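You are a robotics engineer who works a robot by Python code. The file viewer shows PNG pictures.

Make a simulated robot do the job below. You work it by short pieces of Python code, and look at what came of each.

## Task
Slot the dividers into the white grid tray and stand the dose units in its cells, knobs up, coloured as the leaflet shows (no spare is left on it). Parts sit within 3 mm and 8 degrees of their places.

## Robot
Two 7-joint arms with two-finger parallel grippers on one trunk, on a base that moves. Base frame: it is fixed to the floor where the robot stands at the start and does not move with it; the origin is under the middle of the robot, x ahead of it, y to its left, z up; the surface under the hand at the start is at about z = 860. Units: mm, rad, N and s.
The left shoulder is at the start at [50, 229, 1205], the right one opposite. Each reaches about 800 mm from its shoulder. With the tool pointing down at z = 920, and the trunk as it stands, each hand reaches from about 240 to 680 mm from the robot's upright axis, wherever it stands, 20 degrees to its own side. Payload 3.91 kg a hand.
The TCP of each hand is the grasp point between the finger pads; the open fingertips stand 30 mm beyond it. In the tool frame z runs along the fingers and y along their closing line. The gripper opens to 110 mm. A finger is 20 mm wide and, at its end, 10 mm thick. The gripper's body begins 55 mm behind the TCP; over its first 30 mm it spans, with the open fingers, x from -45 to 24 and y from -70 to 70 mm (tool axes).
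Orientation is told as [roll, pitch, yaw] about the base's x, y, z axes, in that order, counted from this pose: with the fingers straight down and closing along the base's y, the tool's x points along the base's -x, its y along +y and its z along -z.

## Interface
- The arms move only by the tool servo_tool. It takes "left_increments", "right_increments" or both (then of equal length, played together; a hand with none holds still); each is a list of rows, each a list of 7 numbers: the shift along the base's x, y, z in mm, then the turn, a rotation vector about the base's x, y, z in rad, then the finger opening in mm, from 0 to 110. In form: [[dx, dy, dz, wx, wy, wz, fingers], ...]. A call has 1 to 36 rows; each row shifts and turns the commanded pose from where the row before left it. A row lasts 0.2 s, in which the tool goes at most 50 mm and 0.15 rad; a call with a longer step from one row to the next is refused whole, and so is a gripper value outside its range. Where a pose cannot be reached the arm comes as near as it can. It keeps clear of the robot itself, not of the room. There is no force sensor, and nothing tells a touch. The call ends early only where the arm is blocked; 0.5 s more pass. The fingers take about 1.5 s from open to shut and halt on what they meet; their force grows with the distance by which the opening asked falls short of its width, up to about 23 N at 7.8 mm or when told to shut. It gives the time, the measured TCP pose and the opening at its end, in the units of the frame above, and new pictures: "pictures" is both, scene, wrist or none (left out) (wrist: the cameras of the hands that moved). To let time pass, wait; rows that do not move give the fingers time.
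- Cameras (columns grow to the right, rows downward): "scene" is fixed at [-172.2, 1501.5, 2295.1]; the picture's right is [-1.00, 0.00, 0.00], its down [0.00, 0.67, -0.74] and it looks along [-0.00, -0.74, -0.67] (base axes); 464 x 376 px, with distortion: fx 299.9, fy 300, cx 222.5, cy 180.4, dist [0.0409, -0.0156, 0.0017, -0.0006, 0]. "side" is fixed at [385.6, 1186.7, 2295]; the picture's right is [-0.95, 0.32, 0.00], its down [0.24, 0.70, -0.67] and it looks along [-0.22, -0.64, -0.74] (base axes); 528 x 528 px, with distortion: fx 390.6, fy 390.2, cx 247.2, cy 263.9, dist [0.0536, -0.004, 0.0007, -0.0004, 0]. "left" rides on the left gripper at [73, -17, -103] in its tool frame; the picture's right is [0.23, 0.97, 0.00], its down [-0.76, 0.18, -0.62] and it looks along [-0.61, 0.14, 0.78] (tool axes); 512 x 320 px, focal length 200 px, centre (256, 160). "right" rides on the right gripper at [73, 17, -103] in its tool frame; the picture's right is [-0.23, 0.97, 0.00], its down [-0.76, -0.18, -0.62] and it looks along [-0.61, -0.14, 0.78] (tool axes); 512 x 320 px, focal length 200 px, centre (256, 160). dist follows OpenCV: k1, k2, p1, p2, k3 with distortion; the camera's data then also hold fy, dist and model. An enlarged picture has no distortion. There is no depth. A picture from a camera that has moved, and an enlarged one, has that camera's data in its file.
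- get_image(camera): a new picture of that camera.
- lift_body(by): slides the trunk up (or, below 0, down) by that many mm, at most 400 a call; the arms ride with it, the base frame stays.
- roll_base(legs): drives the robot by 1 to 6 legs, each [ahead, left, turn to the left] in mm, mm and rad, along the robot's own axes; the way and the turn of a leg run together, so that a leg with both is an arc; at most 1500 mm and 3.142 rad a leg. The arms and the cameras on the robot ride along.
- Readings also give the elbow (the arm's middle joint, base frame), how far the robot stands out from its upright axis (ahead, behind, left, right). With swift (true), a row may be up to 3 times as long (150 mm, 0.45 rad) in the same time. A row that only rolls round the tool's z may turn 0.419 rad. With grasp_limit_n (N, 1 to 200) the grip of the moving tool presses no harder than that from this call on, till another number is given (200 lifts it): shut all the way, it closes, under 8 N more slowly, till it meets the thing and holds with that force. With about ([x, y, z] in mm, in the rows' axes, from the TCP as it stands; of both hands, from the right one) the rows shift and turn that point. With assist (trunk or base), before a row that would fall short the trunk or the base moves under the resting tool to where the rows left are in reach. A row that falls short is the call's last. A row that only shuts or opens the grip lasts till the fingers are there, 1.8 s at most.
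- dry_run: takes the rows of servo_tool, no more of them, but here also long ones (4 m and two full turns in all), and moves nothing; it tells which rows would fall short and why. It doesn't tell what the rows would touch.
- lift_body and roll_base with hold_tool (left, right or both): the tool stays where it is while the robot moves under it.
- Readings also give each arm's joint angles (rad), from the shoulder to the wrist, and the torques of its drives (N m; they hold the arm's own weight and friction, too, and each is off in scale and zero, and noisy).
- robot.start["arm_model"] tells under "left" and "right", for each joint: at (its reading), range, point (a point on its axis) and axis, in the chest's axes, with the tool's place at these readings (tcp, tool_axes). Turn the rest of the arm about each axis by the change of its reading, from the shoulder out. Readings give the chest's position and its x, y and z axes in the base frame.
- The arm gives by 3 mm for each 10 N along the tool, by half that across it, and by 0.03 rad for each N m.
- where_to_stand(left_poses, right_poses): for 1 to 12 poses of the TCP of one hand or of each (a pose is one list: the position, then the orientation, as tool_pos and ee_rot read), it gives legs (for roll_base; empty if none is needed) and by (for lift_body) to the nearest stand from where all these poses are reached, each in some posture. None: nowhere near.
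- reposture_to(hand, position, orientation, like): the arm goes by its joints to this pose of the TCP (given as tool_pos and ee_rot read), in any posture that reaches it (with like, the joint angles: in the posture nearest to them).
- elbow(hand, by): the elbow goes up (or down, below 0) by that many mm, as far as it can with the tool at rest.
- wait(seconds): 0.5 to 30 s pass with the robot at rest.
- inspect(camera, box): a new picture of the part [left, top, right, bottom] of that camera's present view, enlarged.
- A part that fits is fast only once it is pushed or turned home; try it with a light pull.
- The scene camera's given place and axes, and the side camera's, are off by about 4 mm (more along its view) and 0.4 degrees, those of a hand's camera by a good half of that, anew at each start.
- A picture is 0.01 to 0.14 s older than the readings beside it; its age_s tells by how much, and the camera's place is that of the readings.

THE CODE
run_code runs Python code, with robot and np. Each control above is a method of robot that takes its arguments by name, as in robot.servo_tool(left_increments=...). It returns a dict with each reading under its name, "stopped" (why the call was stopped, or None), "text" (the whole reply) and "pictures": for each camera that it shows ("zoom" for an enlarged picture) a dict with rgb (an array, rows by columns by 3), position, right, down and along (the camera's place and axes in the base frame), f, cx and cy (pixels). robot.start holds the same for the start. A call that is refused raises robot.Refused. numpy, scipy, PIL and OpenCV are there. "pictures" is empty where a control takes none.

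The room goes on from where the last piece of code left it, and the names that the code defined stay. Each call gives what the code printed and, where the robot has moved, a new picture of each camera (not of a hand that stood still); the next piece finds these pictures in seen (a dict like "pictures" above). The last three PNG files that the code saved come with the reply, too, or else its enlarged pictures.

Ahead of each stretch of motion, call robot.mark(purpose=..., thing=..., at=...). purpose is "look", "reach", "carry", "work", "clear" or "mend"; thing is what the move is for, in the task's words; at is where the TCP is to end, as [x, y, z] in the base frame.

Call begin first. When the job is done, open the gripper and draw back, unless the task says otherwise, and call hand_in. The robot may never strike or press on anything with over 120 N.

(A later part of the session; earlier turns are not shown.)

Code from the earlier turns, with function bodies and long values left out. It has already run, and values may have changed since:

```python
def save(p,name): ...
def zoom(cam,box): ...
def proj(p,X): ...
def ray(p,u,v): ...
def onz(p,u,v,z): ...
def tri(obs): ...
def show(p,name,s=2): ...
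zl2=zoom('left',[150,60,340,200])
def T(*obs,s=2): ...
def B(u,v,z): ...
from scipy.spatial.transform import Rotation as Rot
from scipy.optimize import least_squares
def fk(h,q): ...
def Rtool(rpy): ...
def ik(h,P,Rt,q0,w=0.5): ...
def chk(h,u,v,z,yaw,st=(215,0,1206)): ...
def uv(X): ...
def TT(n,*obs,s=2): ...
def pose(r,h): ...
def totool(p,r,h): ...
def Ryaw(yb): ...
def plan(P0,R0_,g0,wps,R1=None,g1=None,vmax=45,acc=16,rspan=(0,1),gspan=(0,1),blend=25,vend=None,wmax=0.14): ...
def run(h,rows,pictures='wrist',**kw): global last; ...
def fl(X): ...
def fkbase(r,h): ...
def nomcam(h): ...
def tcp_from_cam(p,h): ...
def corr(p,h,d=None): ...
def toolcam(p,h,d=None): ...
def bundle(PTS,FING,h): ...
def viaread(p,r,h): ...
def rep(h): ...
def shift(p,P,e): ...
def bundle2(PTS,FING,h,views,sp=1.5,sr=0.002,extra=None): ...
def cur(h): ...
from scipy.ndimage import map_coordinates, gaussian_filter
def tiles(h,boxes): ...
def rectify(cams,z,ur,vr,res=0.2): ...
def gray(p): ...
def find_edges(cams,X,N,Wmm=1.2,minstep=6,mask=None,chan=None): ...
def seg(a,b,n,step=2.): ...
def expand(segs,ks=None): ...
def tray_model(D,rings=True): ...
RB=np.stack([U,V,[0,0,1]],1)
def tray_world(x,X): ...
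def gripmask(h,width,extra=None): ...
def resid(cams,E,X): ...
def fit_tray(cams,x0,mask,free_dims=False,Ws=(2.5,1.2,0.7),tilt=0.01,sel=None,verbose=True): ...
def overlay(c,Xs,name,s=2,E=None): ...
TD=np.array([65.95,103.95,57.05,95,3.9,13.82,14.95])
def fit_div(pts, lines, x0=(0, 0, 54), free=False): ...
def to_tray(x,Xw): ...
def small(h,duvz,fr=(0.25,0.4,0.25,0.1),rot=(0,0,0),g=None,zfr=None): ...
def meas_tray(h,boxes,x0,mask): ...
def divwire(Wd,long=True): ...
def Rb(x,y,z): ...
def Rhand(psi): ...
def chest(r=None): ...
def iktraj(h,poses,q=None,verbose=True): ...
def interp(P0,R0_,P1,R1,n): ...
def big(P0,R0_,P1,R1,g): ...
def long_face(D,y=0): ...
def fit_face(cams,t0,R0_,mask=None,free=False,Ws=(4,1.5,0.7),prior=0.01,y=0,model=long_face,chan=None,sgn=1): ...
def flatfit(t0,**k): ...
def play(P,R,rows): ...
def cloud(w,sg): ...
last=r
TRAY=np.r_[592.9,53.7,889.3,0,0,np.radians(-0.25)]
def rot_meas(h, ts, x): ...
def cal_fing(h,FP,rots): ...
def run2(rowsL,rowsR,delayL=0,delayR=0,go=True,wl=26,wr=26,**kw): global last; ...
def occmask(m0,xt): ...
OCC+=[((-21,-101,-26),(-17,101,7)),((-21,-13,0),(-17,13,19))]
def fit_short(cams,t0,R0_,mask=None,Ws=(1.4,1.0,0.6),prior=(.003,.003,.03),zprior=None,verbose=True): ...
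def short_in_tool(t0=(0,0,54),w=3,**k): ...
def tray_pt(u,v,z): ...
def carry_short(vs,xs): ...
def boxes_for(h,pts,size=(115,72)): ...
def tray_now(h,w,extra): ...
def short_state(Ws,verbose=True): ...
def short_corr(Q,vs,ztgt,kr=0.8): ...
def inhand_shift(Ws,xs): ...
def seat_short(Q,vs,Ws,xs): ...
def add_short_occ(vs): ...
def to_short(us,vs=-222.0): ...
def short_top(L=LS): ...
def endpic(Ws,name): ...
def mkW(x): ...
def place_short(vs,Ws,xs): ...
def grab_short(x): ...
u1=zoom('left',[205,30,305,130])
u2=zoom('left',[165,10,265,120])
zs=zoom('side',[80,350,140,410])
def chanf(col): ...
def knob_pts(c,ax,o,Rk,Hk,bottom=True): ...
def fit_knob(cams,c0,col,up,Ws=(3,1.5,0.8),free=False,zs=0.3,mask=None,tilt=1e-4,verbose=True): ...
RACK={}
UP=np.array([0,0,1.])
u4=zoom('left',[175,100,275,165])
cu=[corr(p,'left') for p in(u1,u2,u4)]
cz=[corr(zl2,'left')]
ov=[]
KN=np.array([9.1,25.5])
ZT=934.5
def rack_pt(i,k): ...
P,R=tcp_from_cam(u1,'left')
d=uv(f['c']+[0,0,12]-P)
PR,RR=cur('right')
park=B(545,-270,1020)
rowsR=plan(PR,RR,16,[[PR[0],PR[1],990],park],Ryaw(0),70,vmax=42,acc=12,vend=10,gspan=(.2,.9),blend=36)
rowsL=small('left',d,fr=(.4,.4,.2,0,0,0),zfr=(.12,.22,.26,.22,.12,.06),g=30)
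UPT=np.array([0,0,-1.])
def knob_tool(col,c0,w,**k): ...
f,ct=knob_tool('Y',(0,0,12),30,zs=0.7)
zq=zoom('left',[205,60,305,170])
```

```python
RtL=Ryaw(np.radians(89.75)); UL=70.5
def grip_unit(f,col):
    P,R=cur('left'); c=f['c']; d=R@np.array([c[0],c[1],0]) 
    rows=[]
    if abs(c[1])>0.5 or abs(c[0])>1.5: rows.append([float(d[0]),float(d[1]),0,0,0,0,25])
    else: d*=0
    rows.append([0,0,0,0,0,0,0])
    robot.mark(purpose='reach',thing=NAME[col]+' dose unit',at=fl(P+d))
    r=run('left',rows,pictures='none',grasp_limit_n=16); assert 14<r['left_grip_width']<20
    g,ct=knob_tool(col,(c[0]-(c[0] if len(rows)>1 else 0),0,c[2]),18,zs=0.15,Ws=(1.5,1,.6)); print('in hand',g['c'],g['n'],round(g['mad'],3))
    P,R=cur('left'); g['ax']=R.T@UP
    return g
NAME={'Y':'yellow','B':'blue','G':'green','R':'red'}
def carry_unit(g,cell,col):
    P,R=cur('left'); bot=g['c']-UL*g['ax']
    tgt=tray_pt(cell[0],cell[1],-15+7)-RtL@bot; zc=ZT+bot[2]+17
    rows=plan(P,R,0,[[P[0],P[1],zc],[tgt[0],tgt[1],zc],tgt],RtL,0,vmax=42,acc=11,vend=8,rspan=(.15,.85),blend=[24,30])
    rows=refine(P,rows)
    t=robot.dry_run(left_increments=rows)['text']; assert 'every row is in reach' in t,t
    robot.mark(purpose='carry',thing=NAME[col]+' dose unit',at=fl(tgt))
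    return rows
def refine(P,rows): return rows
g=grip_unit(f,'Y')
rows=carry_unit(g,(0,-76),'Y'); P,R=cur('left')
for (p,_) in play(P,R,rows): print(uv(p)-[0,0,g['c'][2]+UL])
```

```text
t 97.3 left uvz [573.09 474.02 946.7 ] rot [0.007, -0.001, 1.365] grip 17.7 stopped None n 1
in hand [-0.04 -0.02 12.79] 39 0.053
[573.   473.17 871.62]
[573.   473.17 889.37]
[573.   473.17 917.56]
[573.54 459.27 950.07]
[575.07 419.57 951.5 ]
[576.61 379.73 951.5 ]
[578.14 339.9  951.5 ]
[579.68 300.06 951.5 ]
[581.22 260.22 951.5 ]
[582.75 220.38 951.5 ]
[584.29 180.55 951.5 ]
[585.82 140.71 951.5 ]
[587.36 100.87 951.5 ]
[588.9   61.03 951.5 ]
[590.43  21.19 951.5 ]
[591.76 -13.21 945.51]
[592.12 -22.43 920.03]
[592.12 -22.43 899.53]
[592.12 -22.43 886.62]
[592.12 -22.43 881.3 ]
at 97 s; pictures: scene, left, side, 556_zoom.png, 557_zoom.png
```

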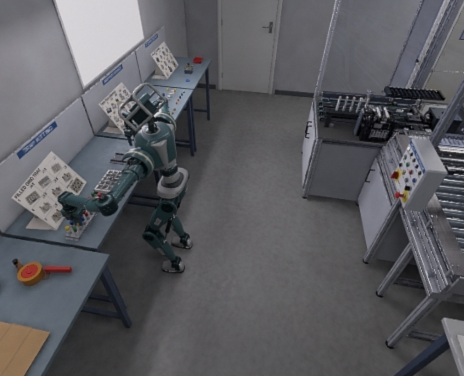

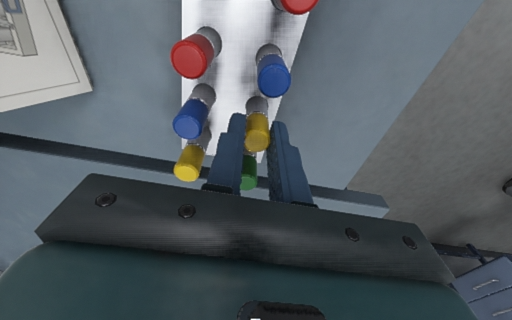

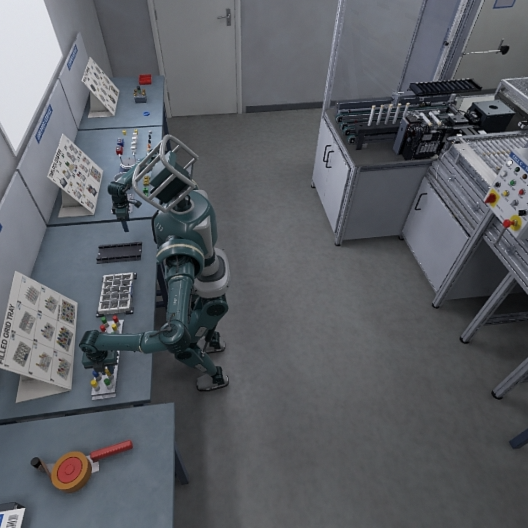

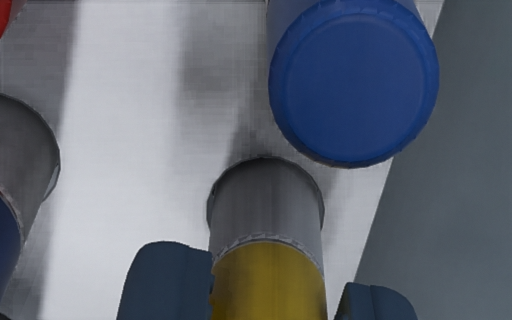

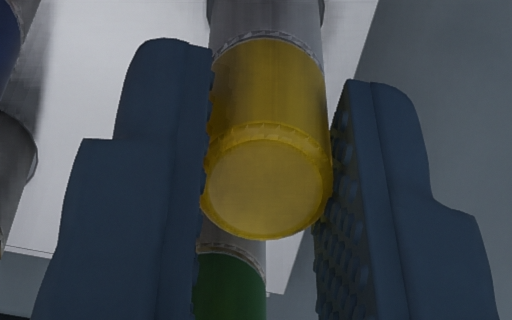

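```python
def plan2(P0,R0_,g0,wps,R1=None,g1=None,vmax=46,acc=11,alat=17,dend=7,blend=25,rspan=(0,1),gspan=(0,1),v0=None):
    pts=[np.array(P0,float)]+[np.array(w,float) for w in wps]; path=[pts[0]]
    for i in range(1,len(pts)-1):
        a,b,c=pts[i-1],pts[i],pts[i+1]; bl=blend[i-1] if hasattr(blend,'__len__') else blend
        la,lc=np.linalg.norm(b-a),np.linalg.norm(c-b)
        p0=b+(a-b)/la*min(bl,la*(.95 if i==1 else .5));p2=b+(c-b)/lc*min(bl,lc*(.95 if i==len(pts)-2 else .5))
        for t in np.linspace(0,1,60): path.append((1-t)**2*p0+2*t*(1-t)*b+t*t*p2)
    path.append(pts[-1]); path=np.array(path); s=np.r_[0,np.cumsum(np.linalg.norm(np.diff(path,axis=0),axis=1))]; L=s[-1]
    ss=np.linspace(0,L,int(L)+2); ds=ss[1]; Q=np.stack([np.interp(ss,s,path[:,j]) for j in range(3)],1)
    kap=gaussian_filter(np.linalg.norm(np.gradient(np.gradient(Q,ds,axis=0),ds,axis=0),axis=1),3)
    v=np.minimum(vmax,np.sqrt(alat/np.maximum(kap,1e-6))); v[0]=3; v[-1]=2
    for i in range(1,len(v)): v[i]=min(v[i],np.sqrt(v[i-1]**2+2*acc*ds))
    for i in range(len(v)-2,-1,-1): v[i]=min(v[i],np.sqrt(v[i+1]**2+2*(dend if L-ss[i]<25 else acc)*ds))
    t=np.r_[0,np.cumsum(ds/((v[1:]+v[:-1])/2))]; n=int(np.ceil(t[-1])); f=np.interp(np.arange(1,n+1)/n*t[-1],t,ss)/L
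    Z=np.stack([np.interp(f*L,ss,Q[:,j]) for j in range(3)],1); d=np.diff(np.vstack([pts[0],Z]),axis=0)
    rv=Rot.from_matrix((R0_ if R1 is None else R1)@R0_.T).as_rotvec(); fr=np.clip((f-rspan[0])/(rspan[1]-rspan[0]),0,1); dr=np.diff(np.r_[0,fr])[:,None]*rv
    g1=g0 if g1 is None else g1; g=g0+(g1-g0)*np.clip((f-gspan[0])/(gspan[1]-gspan[0]),0,1)
    return [[float(x) for x in np.r_[d[i],dr[i],g[i]]] for i in range(n)]
def lagged(P,rows,tau=0.2):
    Z=np.vstack([P,P+np.cumsum(np.array(rows)[:,:3],0)]); tt=np.arange(0,len(rows)*.2+1,.01); C=np.stack([np.interp(tt,np.arange(len(Z))*.2,Z[:,j]) for j in range(3)],1)
    out=[P.copy()]
    for c in C[1:]: out.append(out[-1]+(c-out[-1])*.01/tau)
    return np.array(out)
PLACED={}; TAKEN=set()
def obstacles(skip_rack=None,skip_cell=None):
    return [rack_pt(*k) for k in RACK if k not in TAKEN and k!=skip_rack]+[tray_pt(c[0],c[1],ZT-889.3) for c in PLACED if c!=skip_cell]
def clear_unit(P,rows,dz,cell,key):
    Z=lagged(P,rows)-[0,0,dz]; ob=np.array(obstacles(key)); m=1e9
    for o in ob: m=min(m,np.min(np.hypot(np.maximum(np.linalg.norm(Z[:,:2]-o[:2],axis=1)-18.2,0),np.maximum(Z[:,2]-o[2],0))))
    T_=to_tray(TRAY,Z); low=(T_[:,2]<21)&(np.abs(T_[:,1])<120); lat=np.abs(T_[low,:2]-cell).max()
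    return m,lat
def carry_unit(g,cell,col,key):
    P,R=cur('left'); bot=g['c']-UL*g['ax']
    tgt=tray_pt(cell[0],cell[1],-15+7)-RtL@bot; zc=ZT+bot[2]+18
    rows=plan2(P,R,0,[[P[0],P[1],zc],[tgt[0],tgt[1],zc],tgt],RtL,0,rspan=(.15,.85),blend=[30,28])
    m,lat=clear_unit(P,rows,bot[2],cell,key); print('rows',len(rows),'clearance',round(m,1),'lateral in cell',round(lat,1)); assert m>6 and lat<4.5
    t=robot.dry_run(left_increments=rows)['text']; assert 'every row is in reach' in t,t
    robot.mark(purpose='carry',thing=NAME[col]+' dose unit',at=fl(tgt))
    r=run('left',rows,pictures='none'); TAKEN.add(key); return r
r=carry_unit(g,(0,-76),'Y',(0,6))
la=zoom('left',[120,0,400,200]); show(la,'a.png')
lb=zoom('left',[205,40,305,165]); show(lb,'b.png')
```

```text
rows 21 clearance 9.6 lateral in cell 2.3
t 102.0 left uvz [592.05 -21.69 963.6 ] rot [-0.002, 0.0, 1.356] grip 17.7 stopped None n 21
at 102 s; pictures: scene, left, side, a.png, b.png
```

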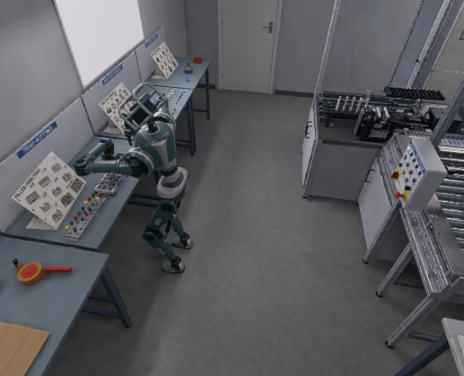

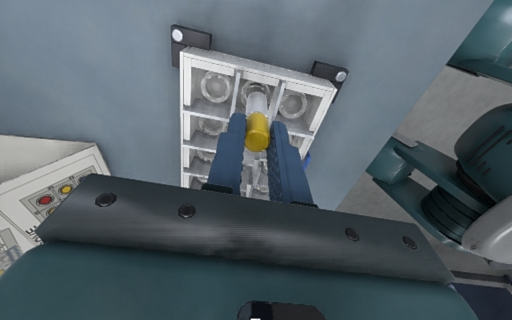

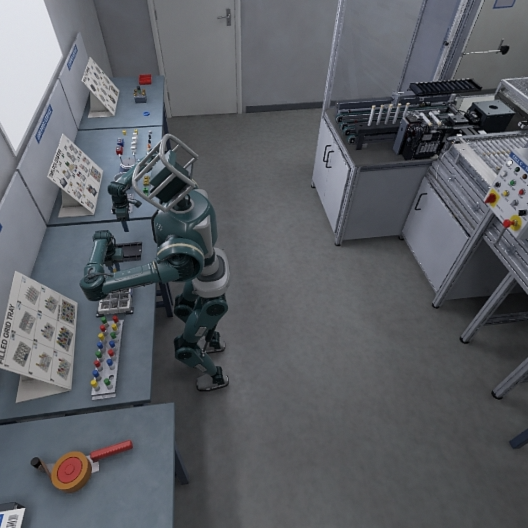

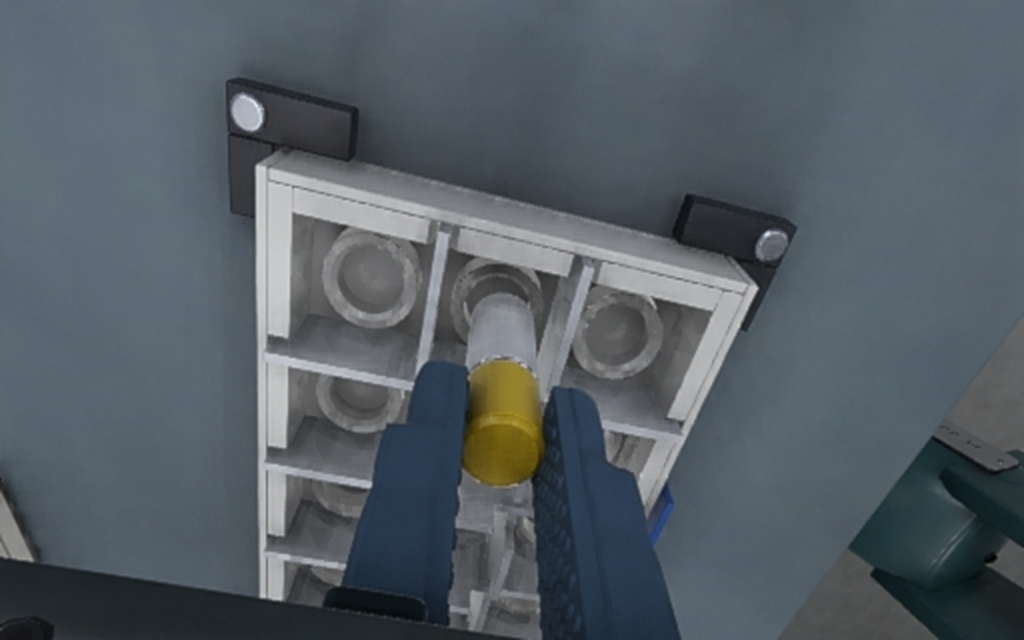

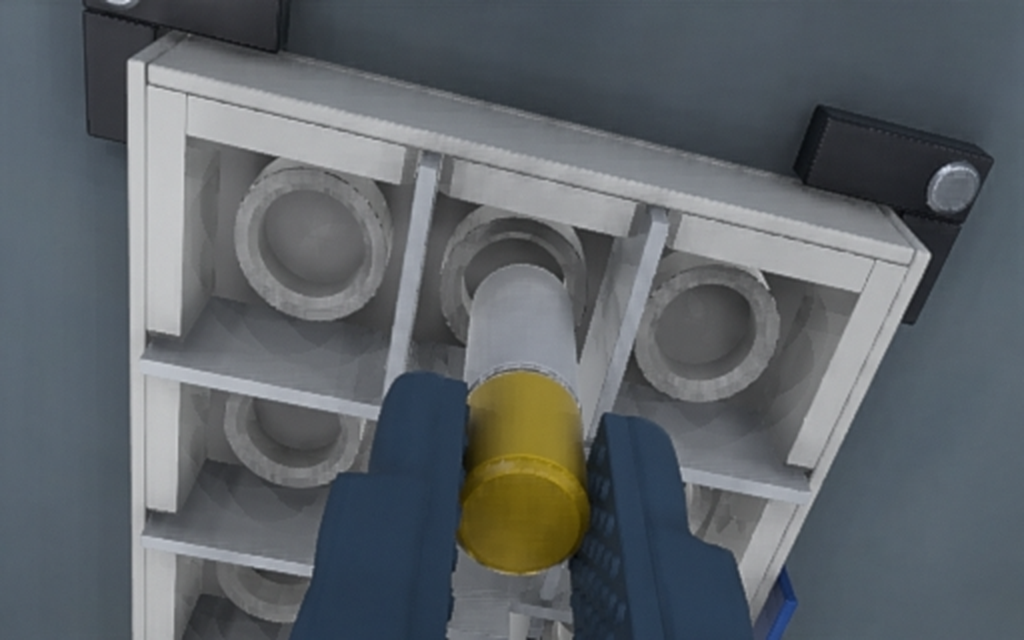

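```python
UNITBOX=[((-10,-10,10),(10,10,86))]
def foot_pts(c,ax,o,Rb_=9.0):
    d=o-c; d=d-ax*(d@ax); e1=d/np.linalg.norm(d); e2=np.cross(ax,e1); X=[];N=[]
    for a in np.linspace(-1.3,1.3,22):
        n=e1*np.cos(a)+e2*np.sin(a); X.append(c+Rb_*n); N.append(np.r_[n,np.cross(ax,n)])
    return np.array(X),np.array(N)
def unit_state(g,col,cell,refit=True):
    xt,P,R,ts,cs=tray_now('left',18,UNITBOX)
    g2,ct=knob_tool(col,g['c'],18,zs=0.15,Ws=(1.2,.6))
    bot=g2['c']-UL*g['ax']; Q=to_tray(xt,np.array([bot,g2['c']])@R.T+P)-[cell[0],cell[1],0]
    print('knob shift',g2['c']-g['c'],'foot',Q[0],'top',Q[1]); return Q,xt,bot
Q,xt,bot=unit_state(g,'Y',(0,-76))
c=toolcam(lb,'left')
overlay(corr(lb,'left'),[(tray_world(xt,tray_model(TD)[0])[0],(255,0,0))],'a.png')
lc=zoom('left',[225,70,285,110]); c=toolcam(lc,'left'); overlay(c,[(foot_pts(bot,g['ax'],c['position'])[0],(255,0,0))],'b.png')
```

```text
tray [593.21  52.14 890.31] [ 0.21  0.2  -0.3 ]  n 202 mad 0.06
knob shift [-0.19  0.07  0.54] foot [ -1.08   1.1  -10.14] top [-1.83  1.51 60.36]
at 102 s; pictures: a.png, b.png
```

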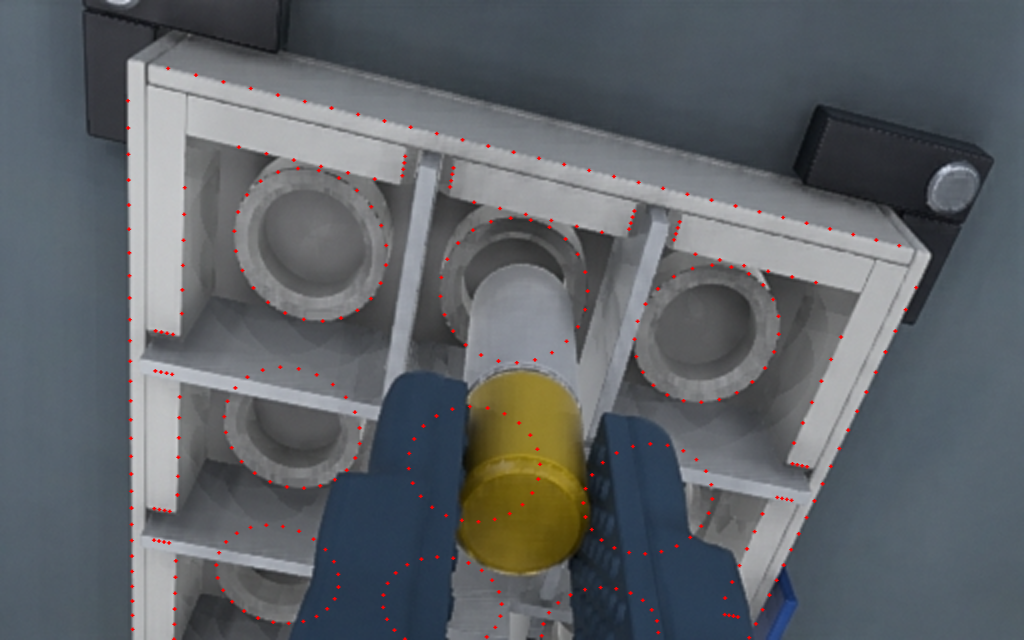

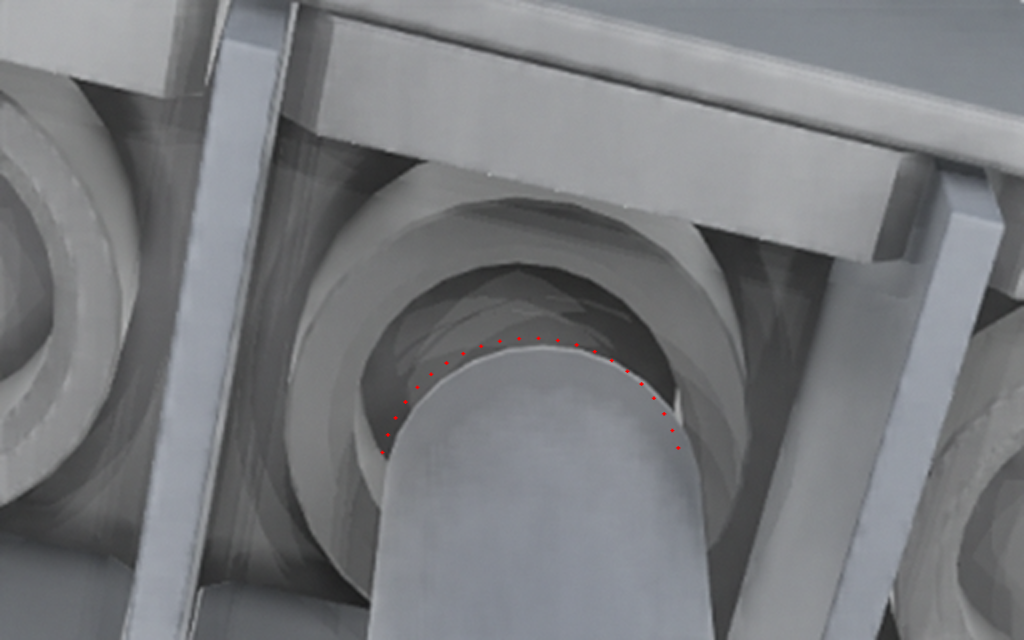

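```python
def fit_foot(bot):
    c=toolcam(zoom('left',[225,70,285,110]),'left'); x=bot.copy(); ax=UPT
    for Wm in(1.3,.6):
        X,N=foot_pts(x,ax,c['position'])
        o=c['position']; e1=(o-x)*[1,1,0]; D=np.linalg.norm(e1); e1/=D; e2=np.cross(ax,e1); a0=np.arccos(9/D)
        def model(x):
            X,N=foot_pts(x,ax,o); Xs=[];Ns=[]
            for s in(1,-1):
                n=e1*np.cos(a0)+s*e2*np.sin(a0)
                for t in(1,3,5,7,9): Xs.append(x+t*ax+9*n); Ns.append(np.r_[n,ax])
            return np.vstack([X,Xs]),np.vstack([N,Ns])
        X,N=model(x); E=find_edges([c],X,N,Wm,minstep=3)
        if len(E)<8: print('few foot edges'); return bot,c
        s=least_squares(lambda v:np.r_[resid([c],E,model(np.r_[v,bot[2]])[0])/.12,(v-bot[:2])/.7],x[:2],loss='cauchy'); x=np.r_[s.x,bot[2]]
    print('foot fit',x,'vs',bot,'n',len(E),'mad',(np.median(np.abs(s.fun[:len(E)]))*.12).round(3)); return x,c
def unit_state(g,col,cell,foot=True):
    xt,P,R,ts,cs=tray_now('left',18,UNITBOX)
    g2,ct=knob_tool(col,g['c'],18,zs=0.15,Ws=(1.2,.6))
    if foot:
        bot=g2['c']-UL*g['ax']*[1,0,1]; bot,c=fit_foot(bot); g['bot']=bot; g['c2']=g2['c']
        overlay(c,[(foot_pts(bot,UPT,c['position'])[0],(255,0,0))],'b.png')
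    Q=to_tray(xt,np.array([g['bot']+g2['c']-g['c2'],g2['c']])@R.T+P)-[cell[0],cell[1],0]
    print('knob shift',g2['c']-g['c'],'foot',Q[0],'top',Q[1]); return Q,xt
def seat_unit(Q,col,zend=-26.8):
    P,R=cur('left'); d=np.array([-Q[0,0],-Q[0,1],zend-Q[0,2]])
    robot.mark(purpose='carry',thing=NAME[col]+' dose unit',at=fl(P+RB@d))
    r=run('left',small('left',d,fr=(.8,.2,0,0,0,0),zfr=(.05,.13,.24,.28,.2,.1)),pictures='none'); print(r['left_joint torques']); return r
Q,xt=unit_state(g,'Y',(0,-76)); print(last['left_joint torques'])
r=seat_unit(Q,'Y')
Q,xt=unit_state(g,'Y',(0,-76),foot=False)
lb=zoom('left',[205,40,305,165]); show(lb,'c.png')
```

```text
tray [593.21  52.14 890.3 ] [ 0.21  0.2  -0.3 ]  n 202 mad 0.061
foot fit [-0.53  0.29 83.88] vs [-0.34  0.05 83.88] n 32 mad 0.134
knob shift [-0.21  0.08  0.59] foot [ -1.75   1.31 -10.19] top [-1.85  1.52 60.31]
[10.11, 0.94, 3.88, 0.27, 0.2, 0.15, -0.05]
t 103.6 left uvz [594.51 -22.72 945.6 ] rot [-0.002, 0.0, 1.356] grip 17.7 stopped None n 6
[10.0, 0.71, 3.84, 0.2, 0.17, 0.11, -0.1]
tray [595.08  53.08 889.98] [ 0.26  0.17 -0.19]  n 181 mad 0.067
knob shift [-0.24  0.09  0.65] foot [  0.36   0.02 -26.39] top [ 0.26  0.21 44.12]
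at 104 s; pictures: scene, left, side, b.png, c.png
```

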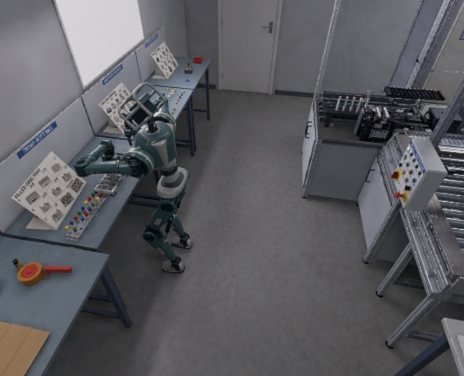

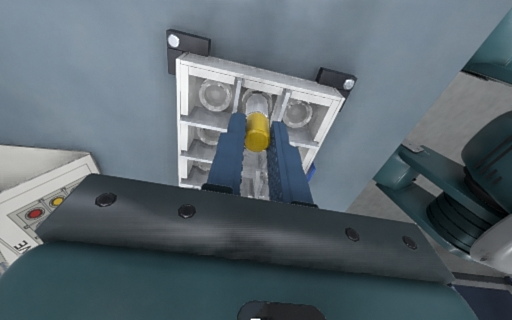

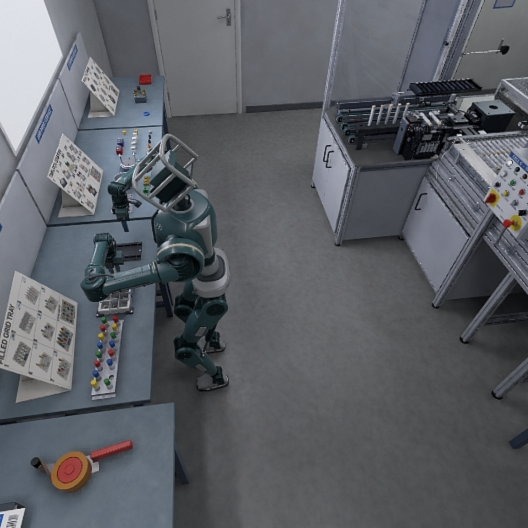

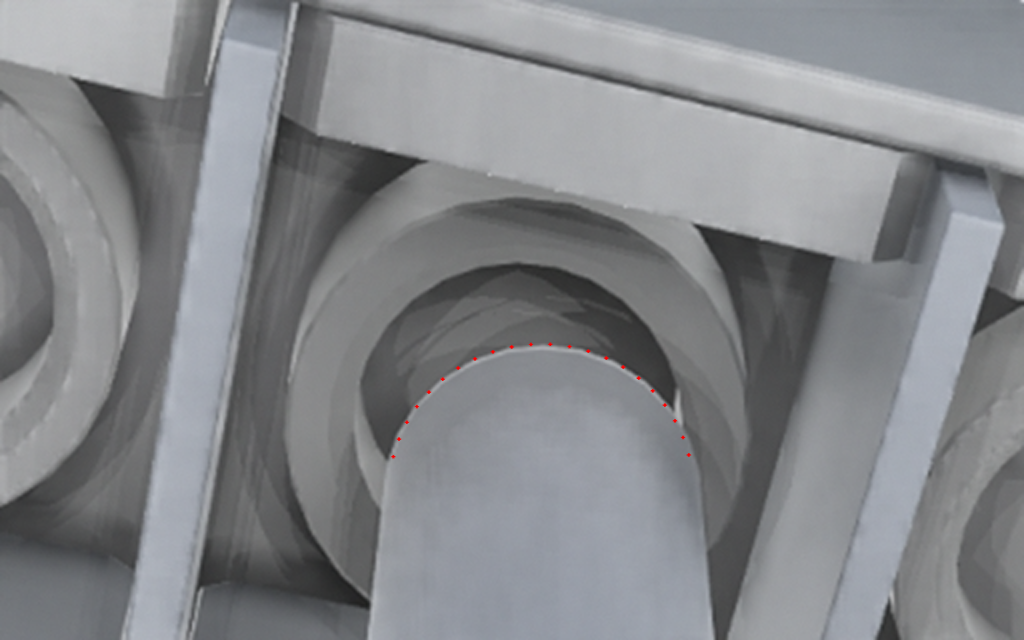

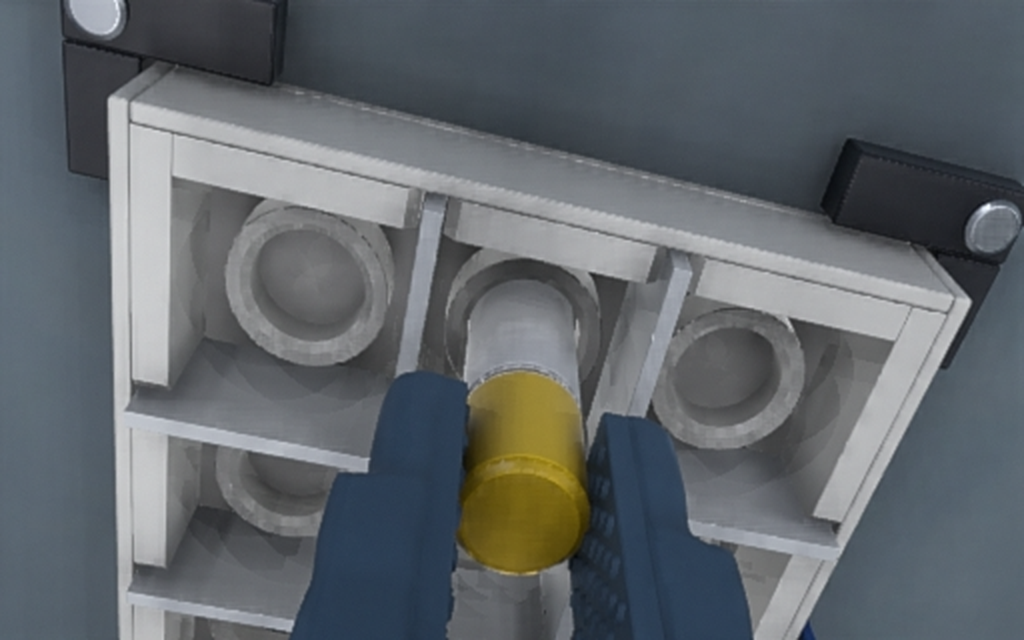

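```python
P,R=cur('left'); robot.mark(purpose='carry',thing='yellow dose unit',at=fl(P+[0,0,-3.2]))
r=run('left',small('left',(-0.2,0,-3.2),fr=(.6,.4)),pictures='none'); print(r['left_joint torques'])
Q,xt=unit_state(g,'Y',(0,-76),foot=False)
```

```text
t 104.2 left uvz [594.51 -22.72 945.3 ] rot [-0.002, 0.0, 1.358] grip 17.7 stopped None n 2
[8.94, -0.46, 2.87, -0.04, 0.06, 0.1, -0.05]
tray [595.01  52.93 890.38] [ 0.24  0.13 -0.19]  n 181 mad 0.065
knob shift [-0.17  0.06  0.49] foot [  0.48   0.09 -27.1 ] top [ 0.4  0.3 43.4]
at 104 s; pictures: scene, side, 610_zoom.png, 611_zoom.png, 612_zoom.png
```

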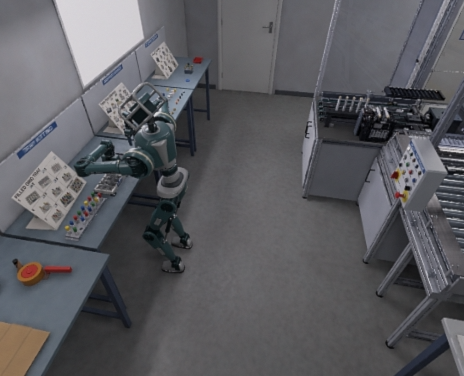

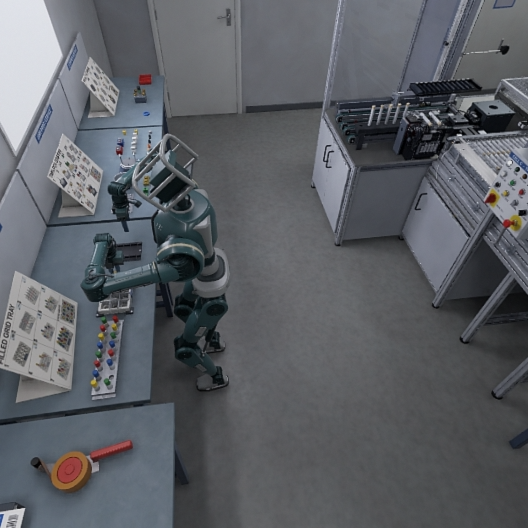

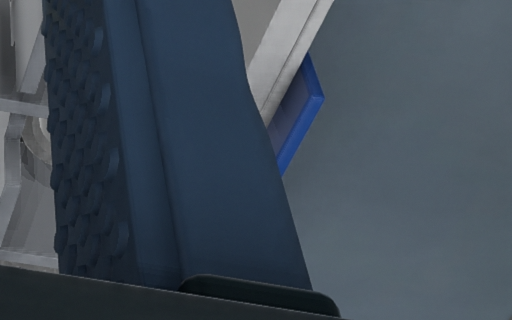

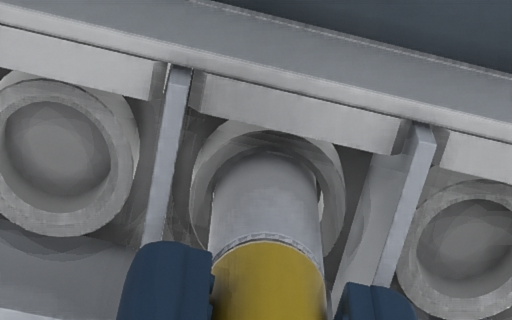

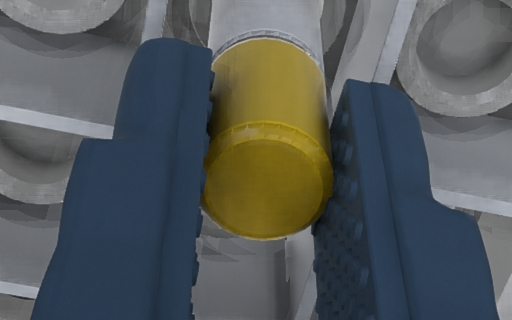

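```python
PLACED[(0,-76)]='Y'
def add_unit_occ(cell): OCC.append(((cell[0]-9,cell[1]-9,-26),(cell[0]+9,cell[1]+9,45)))
add_unit_occ((0,-76))
def clear_fingers(P,rows,g0):
    Z=lagged(P,rows); gg=np.interp(np.arange(len(Z))*.01-.3,np.arange(len(rows)+1)*.2,np.r_[g0,np.array(rows)[:,6]]); Zb=Z@RB; m=1e9
    for o in obstacles():
        d=uv(o)-Zb; du=np.abs(d[:,0]); dv=np.maximum(np.abs(d[:,1])-10,0)
        du=np.maximum(np.maximum(gg/2-du,du-gg/2-11),0); hz=np.maximum(np.hypot(du,dv)-9.1,0); dz=np.maximum(-d[:,2]-30.6,0)
        m=min(m,np.hypot(hz,dz).min())
    return m
def to_unit(key,prevcol):
    col=RACK[key]; P,R=cur('left'); robot.mark(purpose='clear',thing=NAME[prevcol]+' dose unit',at=fl(P))
    run('left',[[0,0,0,0,0,0,26]],pictures='none'); P,R=cur('left')
    tgt=rack_pt(*key)+[0,0,12]+ROFF; zc=986
    rows=plan2(P,R,26,[[P[0],P[1],zc],[tgt[0],tgt[1],zc],tgt],RtL,31,rspan=(.15,.85),gspan=(.15,.6),blend=[22,20],dend=9)
    m=clear_fingers(P,rows,26); print('rows',len(rows),'finger clearance',round(m,1)); assert m>2.5
    t=robot.dry_run(left_increments=rows)['text']; assert 'every row is in reach' in t,t
    robot.mark(purpose='reach',thing=NAME[col]+' dose unit',at=fl(tgt))
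    run('left',rows,pictures='none'); P,R=cur('left'); c0=R.T@(rack_pt(*key)-P)
    f,ct=knob_tool(col,c0,31,zs=0.5); print('knob',f['c'],'expected',c0,f['n'],round(f['mad'],3))
    zq=zoom('left',[205,60,305,170]); overlay(toolcam(zq,'left'),[(f['X'],(0,255,255))],'a.png')
    return f
ROFF=np.zeros(3)
f=to_unit((0,1),'Y')
zs=zoom('side',[80,255,160,335]); show(zs,'b.png')
```

```text
t 104.8 left uvz [595.08 -21.99 944.1 ] rot [-0.002, 0.0, 1.358] grip 25.7 stopped None n 1
rows 14 finger clearance 2.1
Traceback (most recent call last):
  File "code73", line 25, in <module>
    f=to_unit((0,1),'Y')
  File "code73", line 17, in to_unit
    m=clear_fingers(P,rows,26); print('rows',len(rows),'finger clearance',round(m,1)); assert m>2.5
                                                                                              ^^^^^
AssertionError
at 105 s; pictures: scene, left, side
```

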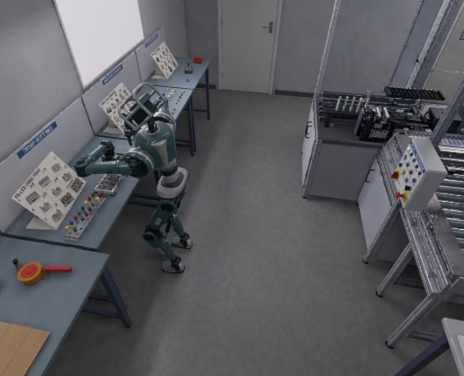

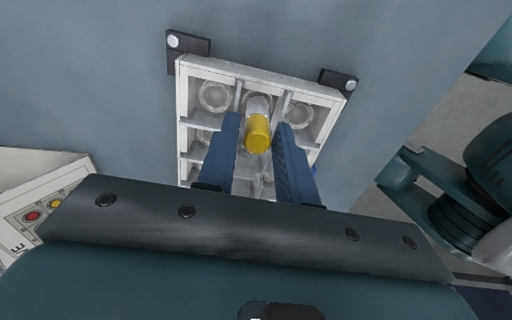

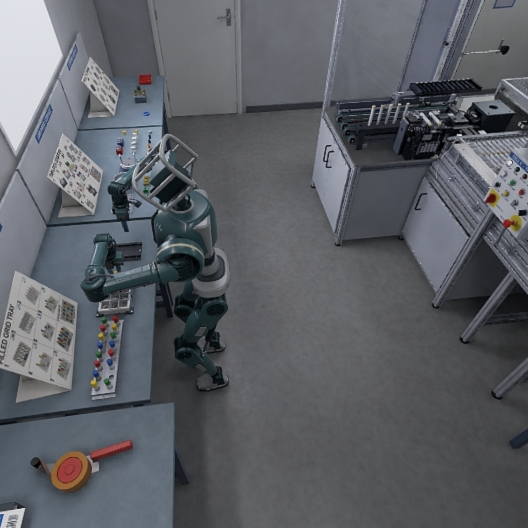

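```python
def to_unit(key,prevcol,prevcell,opened=False):
    col=RACK[key]; P,R=cur('left'); robot.mark(purpose='clear',thing=NAME[prevcol]+' dose unit',at=fl(P))
    if not opened: run('left',[[0,0,0,0,0,0,26]],pictures='none')
    P,R=cur('left'); Pn=tray_pt(prevcell[0],prevcell[1],0); Ps=np.r_[Pn[:2],P[2]]; Pm=(P+Ps)/2
    tgt=rack_pt(*key)+[0,0,12]+ROFF; zc=986; off=Ps-Pm
    rows=plan2(Ps,R,26,[[Ps[0],Ps[1],zc],np.r_[tgt[:2],zc]+off,tgt+off],RtL,31,rspan=(.15,.85),gspan=(.15,.6),blend=[22,20],dend=9)
    m=clear_fingers(Ps,rows,26); print('rows',len(rows),'finger clearance',round(m,1)); assert m>2.5
    t=robot.dry_run(left_increments=rows)['text']; assert 'every row is in reach' in t,t
    robot.mark(purpose='reach',thing=NAME[col]+' dose unit',at=fl(tgt))
    run('left',rows,pictures='none'); P,R=cur('left'); c0=R.T@(rack_pt(*key)-P)
    f,ct=knob_tool(col,c0,31,zs=0.3); print('knob',f['c'],'expected',c0,f['n'],round(f['mad'],3))
    zq=zoom('left',[205,60,305,170]); overlay(toolcam(zq,'left'),[(f['X'],(0,255,255))],'a.png')
    return f
f=to_unit((0,1),'Y',(0,-76),opened=True)
zs=zoom('side',[80,255,160,335]); show(zs,'b.png')
```

```text
rows 14 finger clearance 3.8
t 107.9 left uvz [571.44 273.18 945.2 ] rot [-0.003, -0.001, 1.364] grip 30.6 stopped None n 14
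knob [-1.38  0.14 11.86] expected [-0.35  0.45 10.63] 56 0.046
at 108 s; pictures: scene, left, side, a.png, b.png
```

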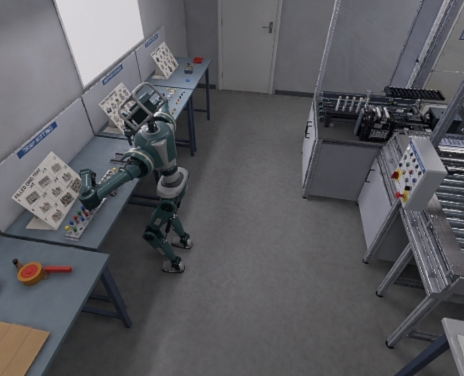

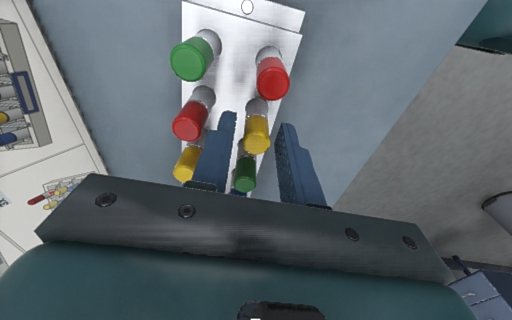

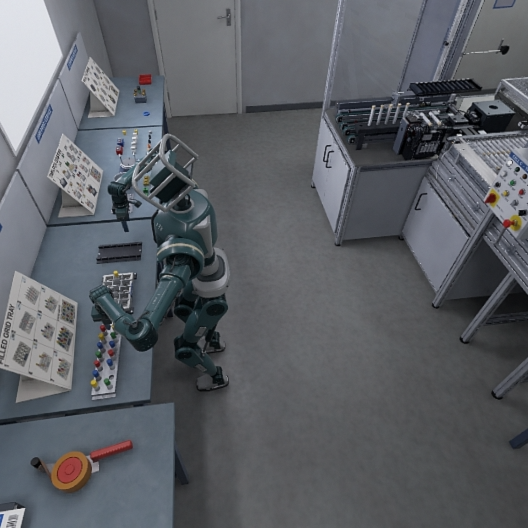

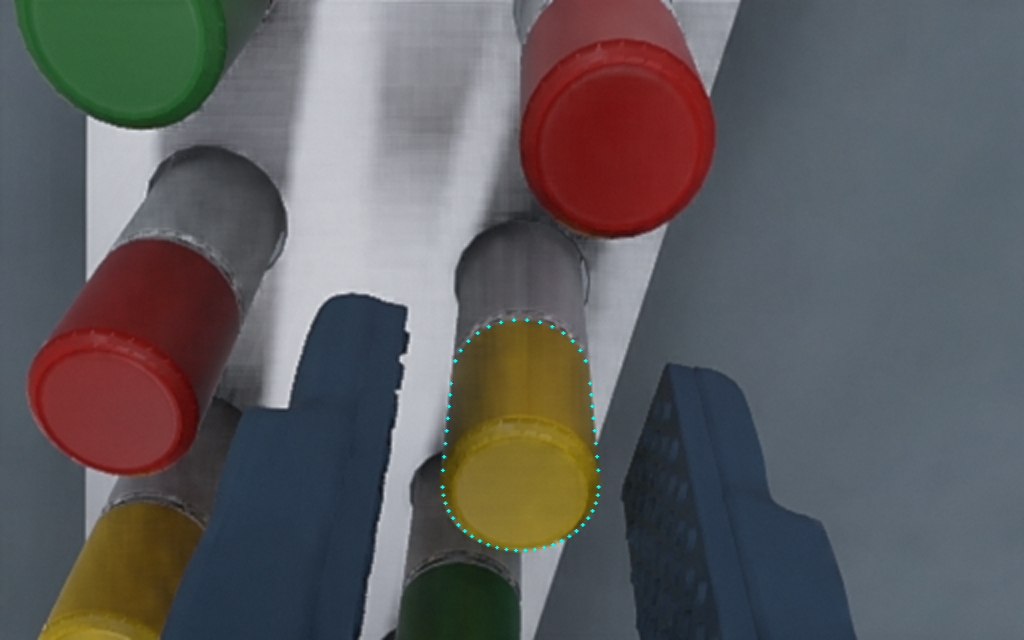

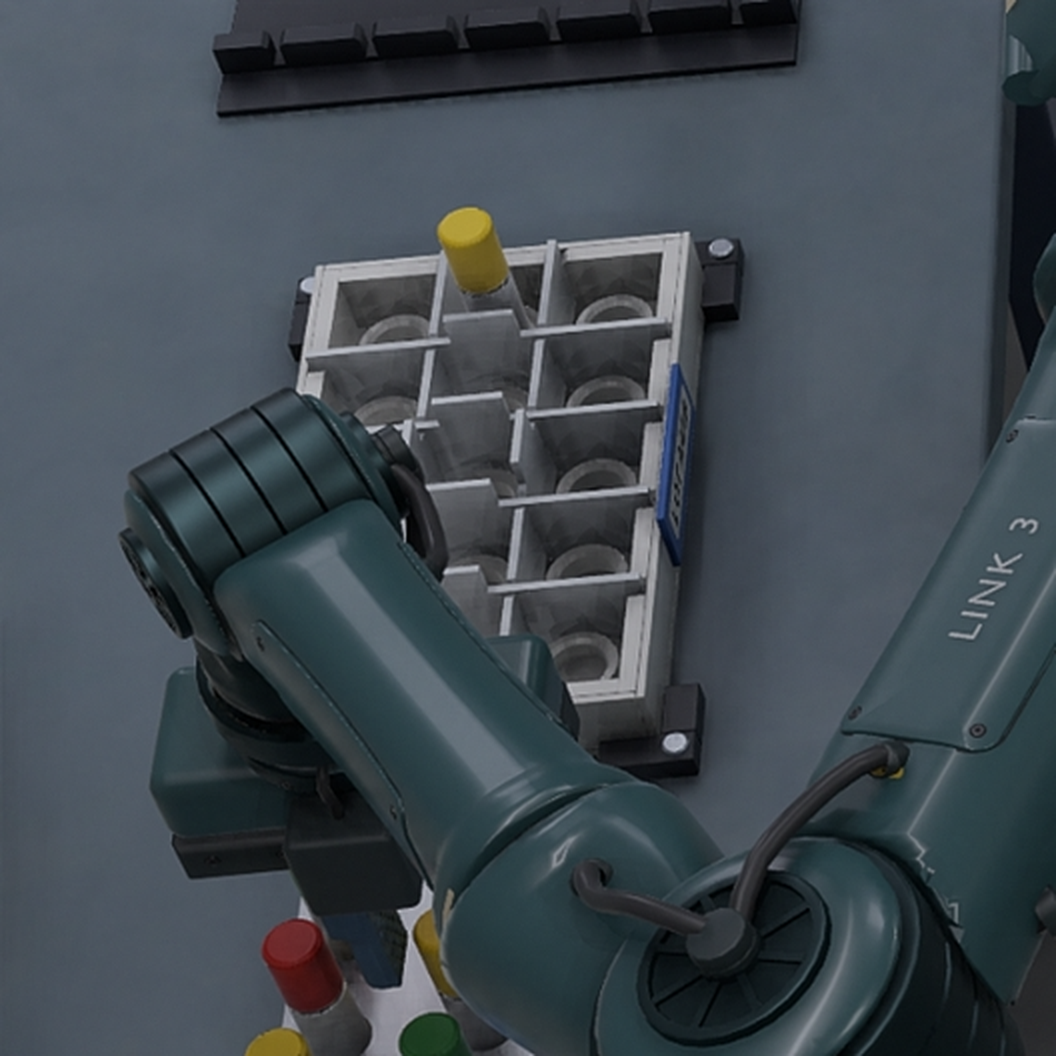

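```python
def put_unit(f,key,cell):
    col=RACK[key]; assert abs(f['c'][1])<3 and abs(f['c'][0])<4 and f['n']>35 and f['mad']<0.15
    g=grip_unit(f,col); carry_unit(g,cell,col,key)
    Q,xt=unit_state(g,col,cell)
    assert np.abs(xt[:3]-TRAY[:3]).max()<3.5 and np.abs(Q[0,:2]).max()<4 and np.linalg.norm(Q[0,:2]-Q[1,:2])<2.5,'check hover'
    seat_unit(Q,col,-28.0)
    Q,xt=unit_state(g,col,cell,foot=False)
    lb=zoom('left',[170,10,340,170]); overlay(corr(lb,'left'),[(tray_world(xt,tray_model(TD)[0])[0],(255,0,0))],'c.png')
    assert Q[1,2]<45.2 and np.abs(Q[:,:2]).max()<1.8,'check seat'
    PLACED[cell]=col; add_unit_occ(cell); return g
g=put_unit(f,(0,1),(-38,38))
```

```text
t 108.9 left uvz [571.46 273.09 945.3 ] rot [-0.003, -0.001, 1.364] grip 17.4 stopped None n 1
in hand [-1.5  -0.06 10.93] 39 0.047
rows 14 clearance 9.3 lateral in cell 1.6
t 112.0 left uvz [554.79  90.2  962.6 ] rot [0.006, -0.005, 1.365] grip 17.4 stopped None n 14
tray [594.23  52.61 890.04] [-0.1   0.07 -0.26]  n 246 mad 0.084
foot fit [-1.84  0.15 81.52] vs [-1.57 -0.05 81.52] n 32 mad 0.151
knob shift [0.   0.01 0.09] foot [-1.96  0.92 -7.18] top [-1.49  0.28 63.32]
t 113.5 left uvz [556.88  89.5  945.5 ] rot [0.004, -0.005, 1.365] grip 17.4 stopped None n 6
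[8.33, 0.45, 2.67, 0.43, 0.07, 0.04, 0.02]
tray [593.95  53.67 889.76] [-0.17 -0.1  -0.18]  n 241 mad 0.082
knob shift [-0.04  0.05  0.15] foot [  0.31   0.08 -26.77] top [ 0.81 -0.61 43.73]
at 113 s; pictures: scene, left, side, b.png, c.png
```

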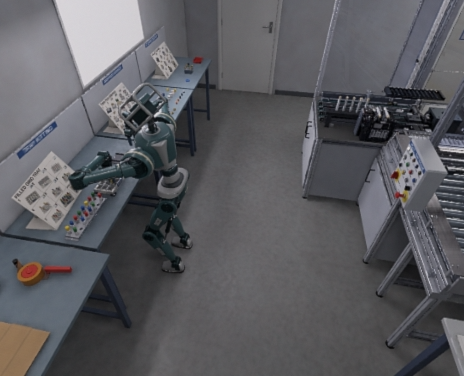

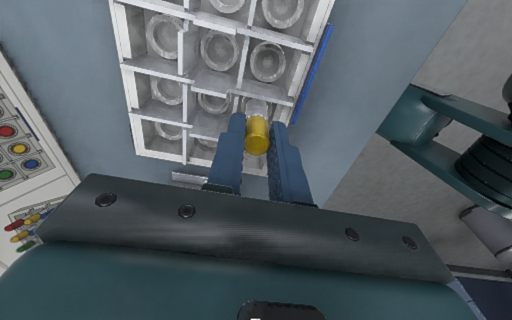

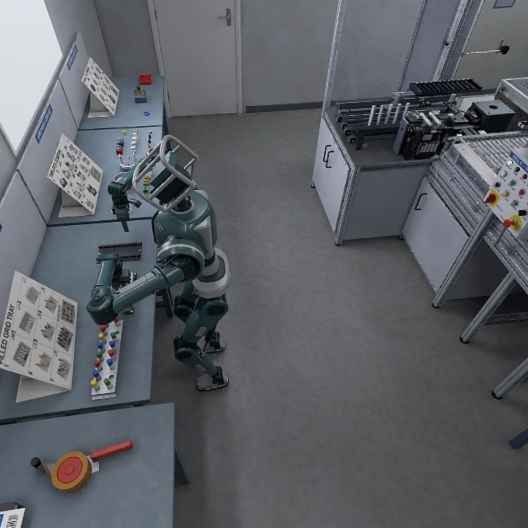

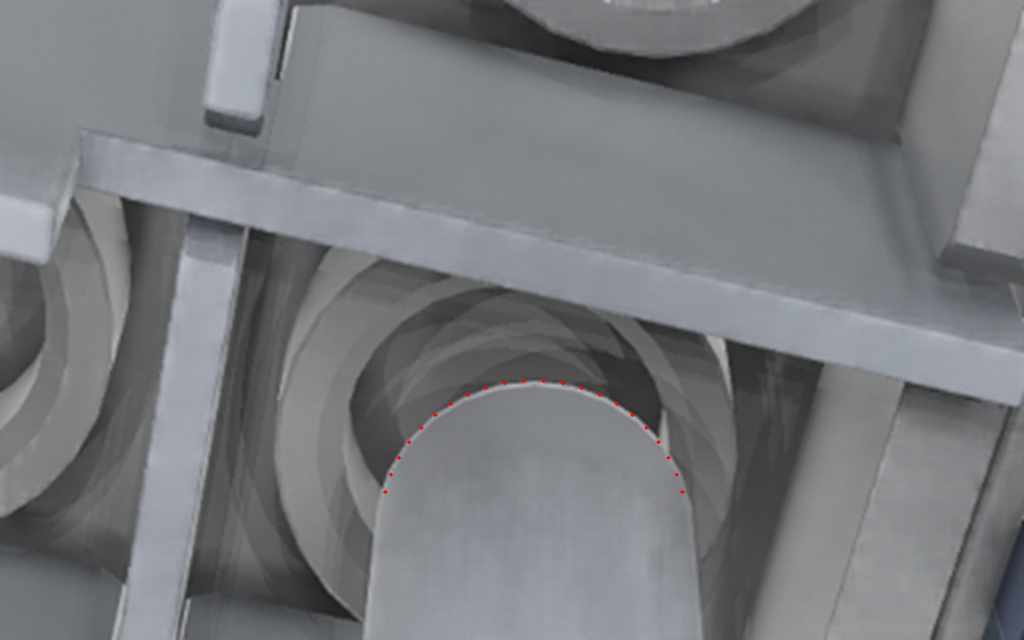

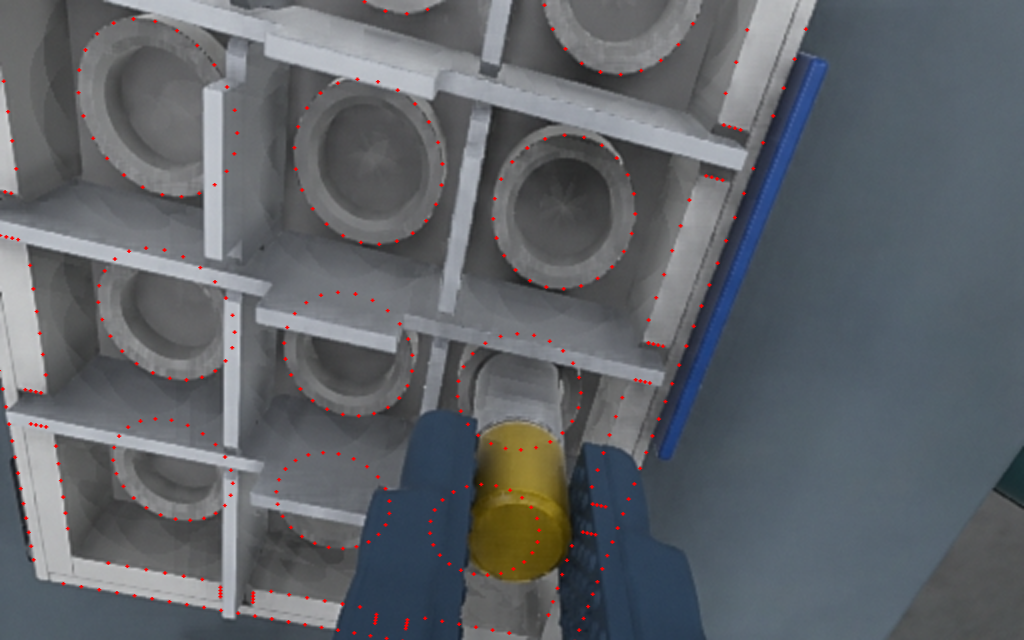

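```python
TOFF=B(1.3,-0.8,0)
def carry_unit(g,cell,col,key):
    P,R=cur('left'); bot=g['c']-UL*g['ax']*[1,0,1]
    tgt=tray_pt(cell[0],cell[1],-15+7)-RtL@bot+TOFF; zc=ZT+bot[2]+18
    rows=plan2(P,R,0,[[P[0],P[1],zc],[tgt[0],tgt[1],zc],tgt],RtL,0,rspan=(.15,.85),blend=[30,28])
    m,lat=clear_unit(P,rows,bot[2],cell,key); print('rows',len(rows),'clearance',round(m,1),'lateral in cell',round(lat,1)); assert m>6 and lat<5
    t=robot.dry_run(left_increments=rows)['text']; assert 'every row is in reach' in t,t
    robot.mark(purpose='carry',thing=NAME[col]+' dose unit',at=fl(tgt))
    r=run('left',rows,pictures='none'); TAKEN.add(key); return r
f=to_unit((1,2),'Y',(-38,38)); g=put_unit(f,(1,2),(38,-38))
```

```text
t 114.1 left uvz [557.61  88.94 942.6 ] rot [0.004, -0.005, 1.365] grip 25.7 stopped None n 1
rows 13 finger clearance 3.4
t 117.1 left uvz [618.55 311.74 945.4 ] rot [0.002, 0.004, 1.363] grip 30.7 stopped None n 13
knob [-1.53  0.41 11.13] expected [-1.17  0.42 10.86] 56 0.047
t 118.4 left uvz [618.46 314.18 945.1 ] rot [0.0, 0.004, 1.361] grip 17.5 stopped None n 2
in hand [-0.72 -0.02 11.05] 39 0.056
rows 17 clearance 9.8 lateral in cell 1.8
t 122.1 left uvz [631.86  14.14 962.5 ] rot [0.004, -0.001, 1.364] grip 17.5 stopped None n 17
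tray [594.2   54.01 889.22] [ 0.04 -0.03 -0.42]  n 232 mad 0.074
foot fit [-1.07  0.43 81.54] vs [-0.97  0.03 81.54] n 31 mad 0.164
knob shift [ 0.02  0.06 -0.01] foot [-1.38 -0.15 -7.56] top [-0.61 -0.59 62.94]
t 123.5 left uvz [632.43  14.36 944.4 ] rot [0.004, -0.001, 1.364] grip 17.5 stopped None n 6
[9.47, -0.34, 3.04, -0.21, 0.03, 0.01, -0.1]
tray [594.33  53.05 891.11] [ 0.12 -0.23 -0.37]  n 208 mad 0.074
knob shift [ 0.02  0.07 -0.03] foot [ -0.16   0.17 -27.61] top [ 0.77 -0.08 42.88]
at 124 s; pictures: scene, left, side, a.png, b.png, c.png
```

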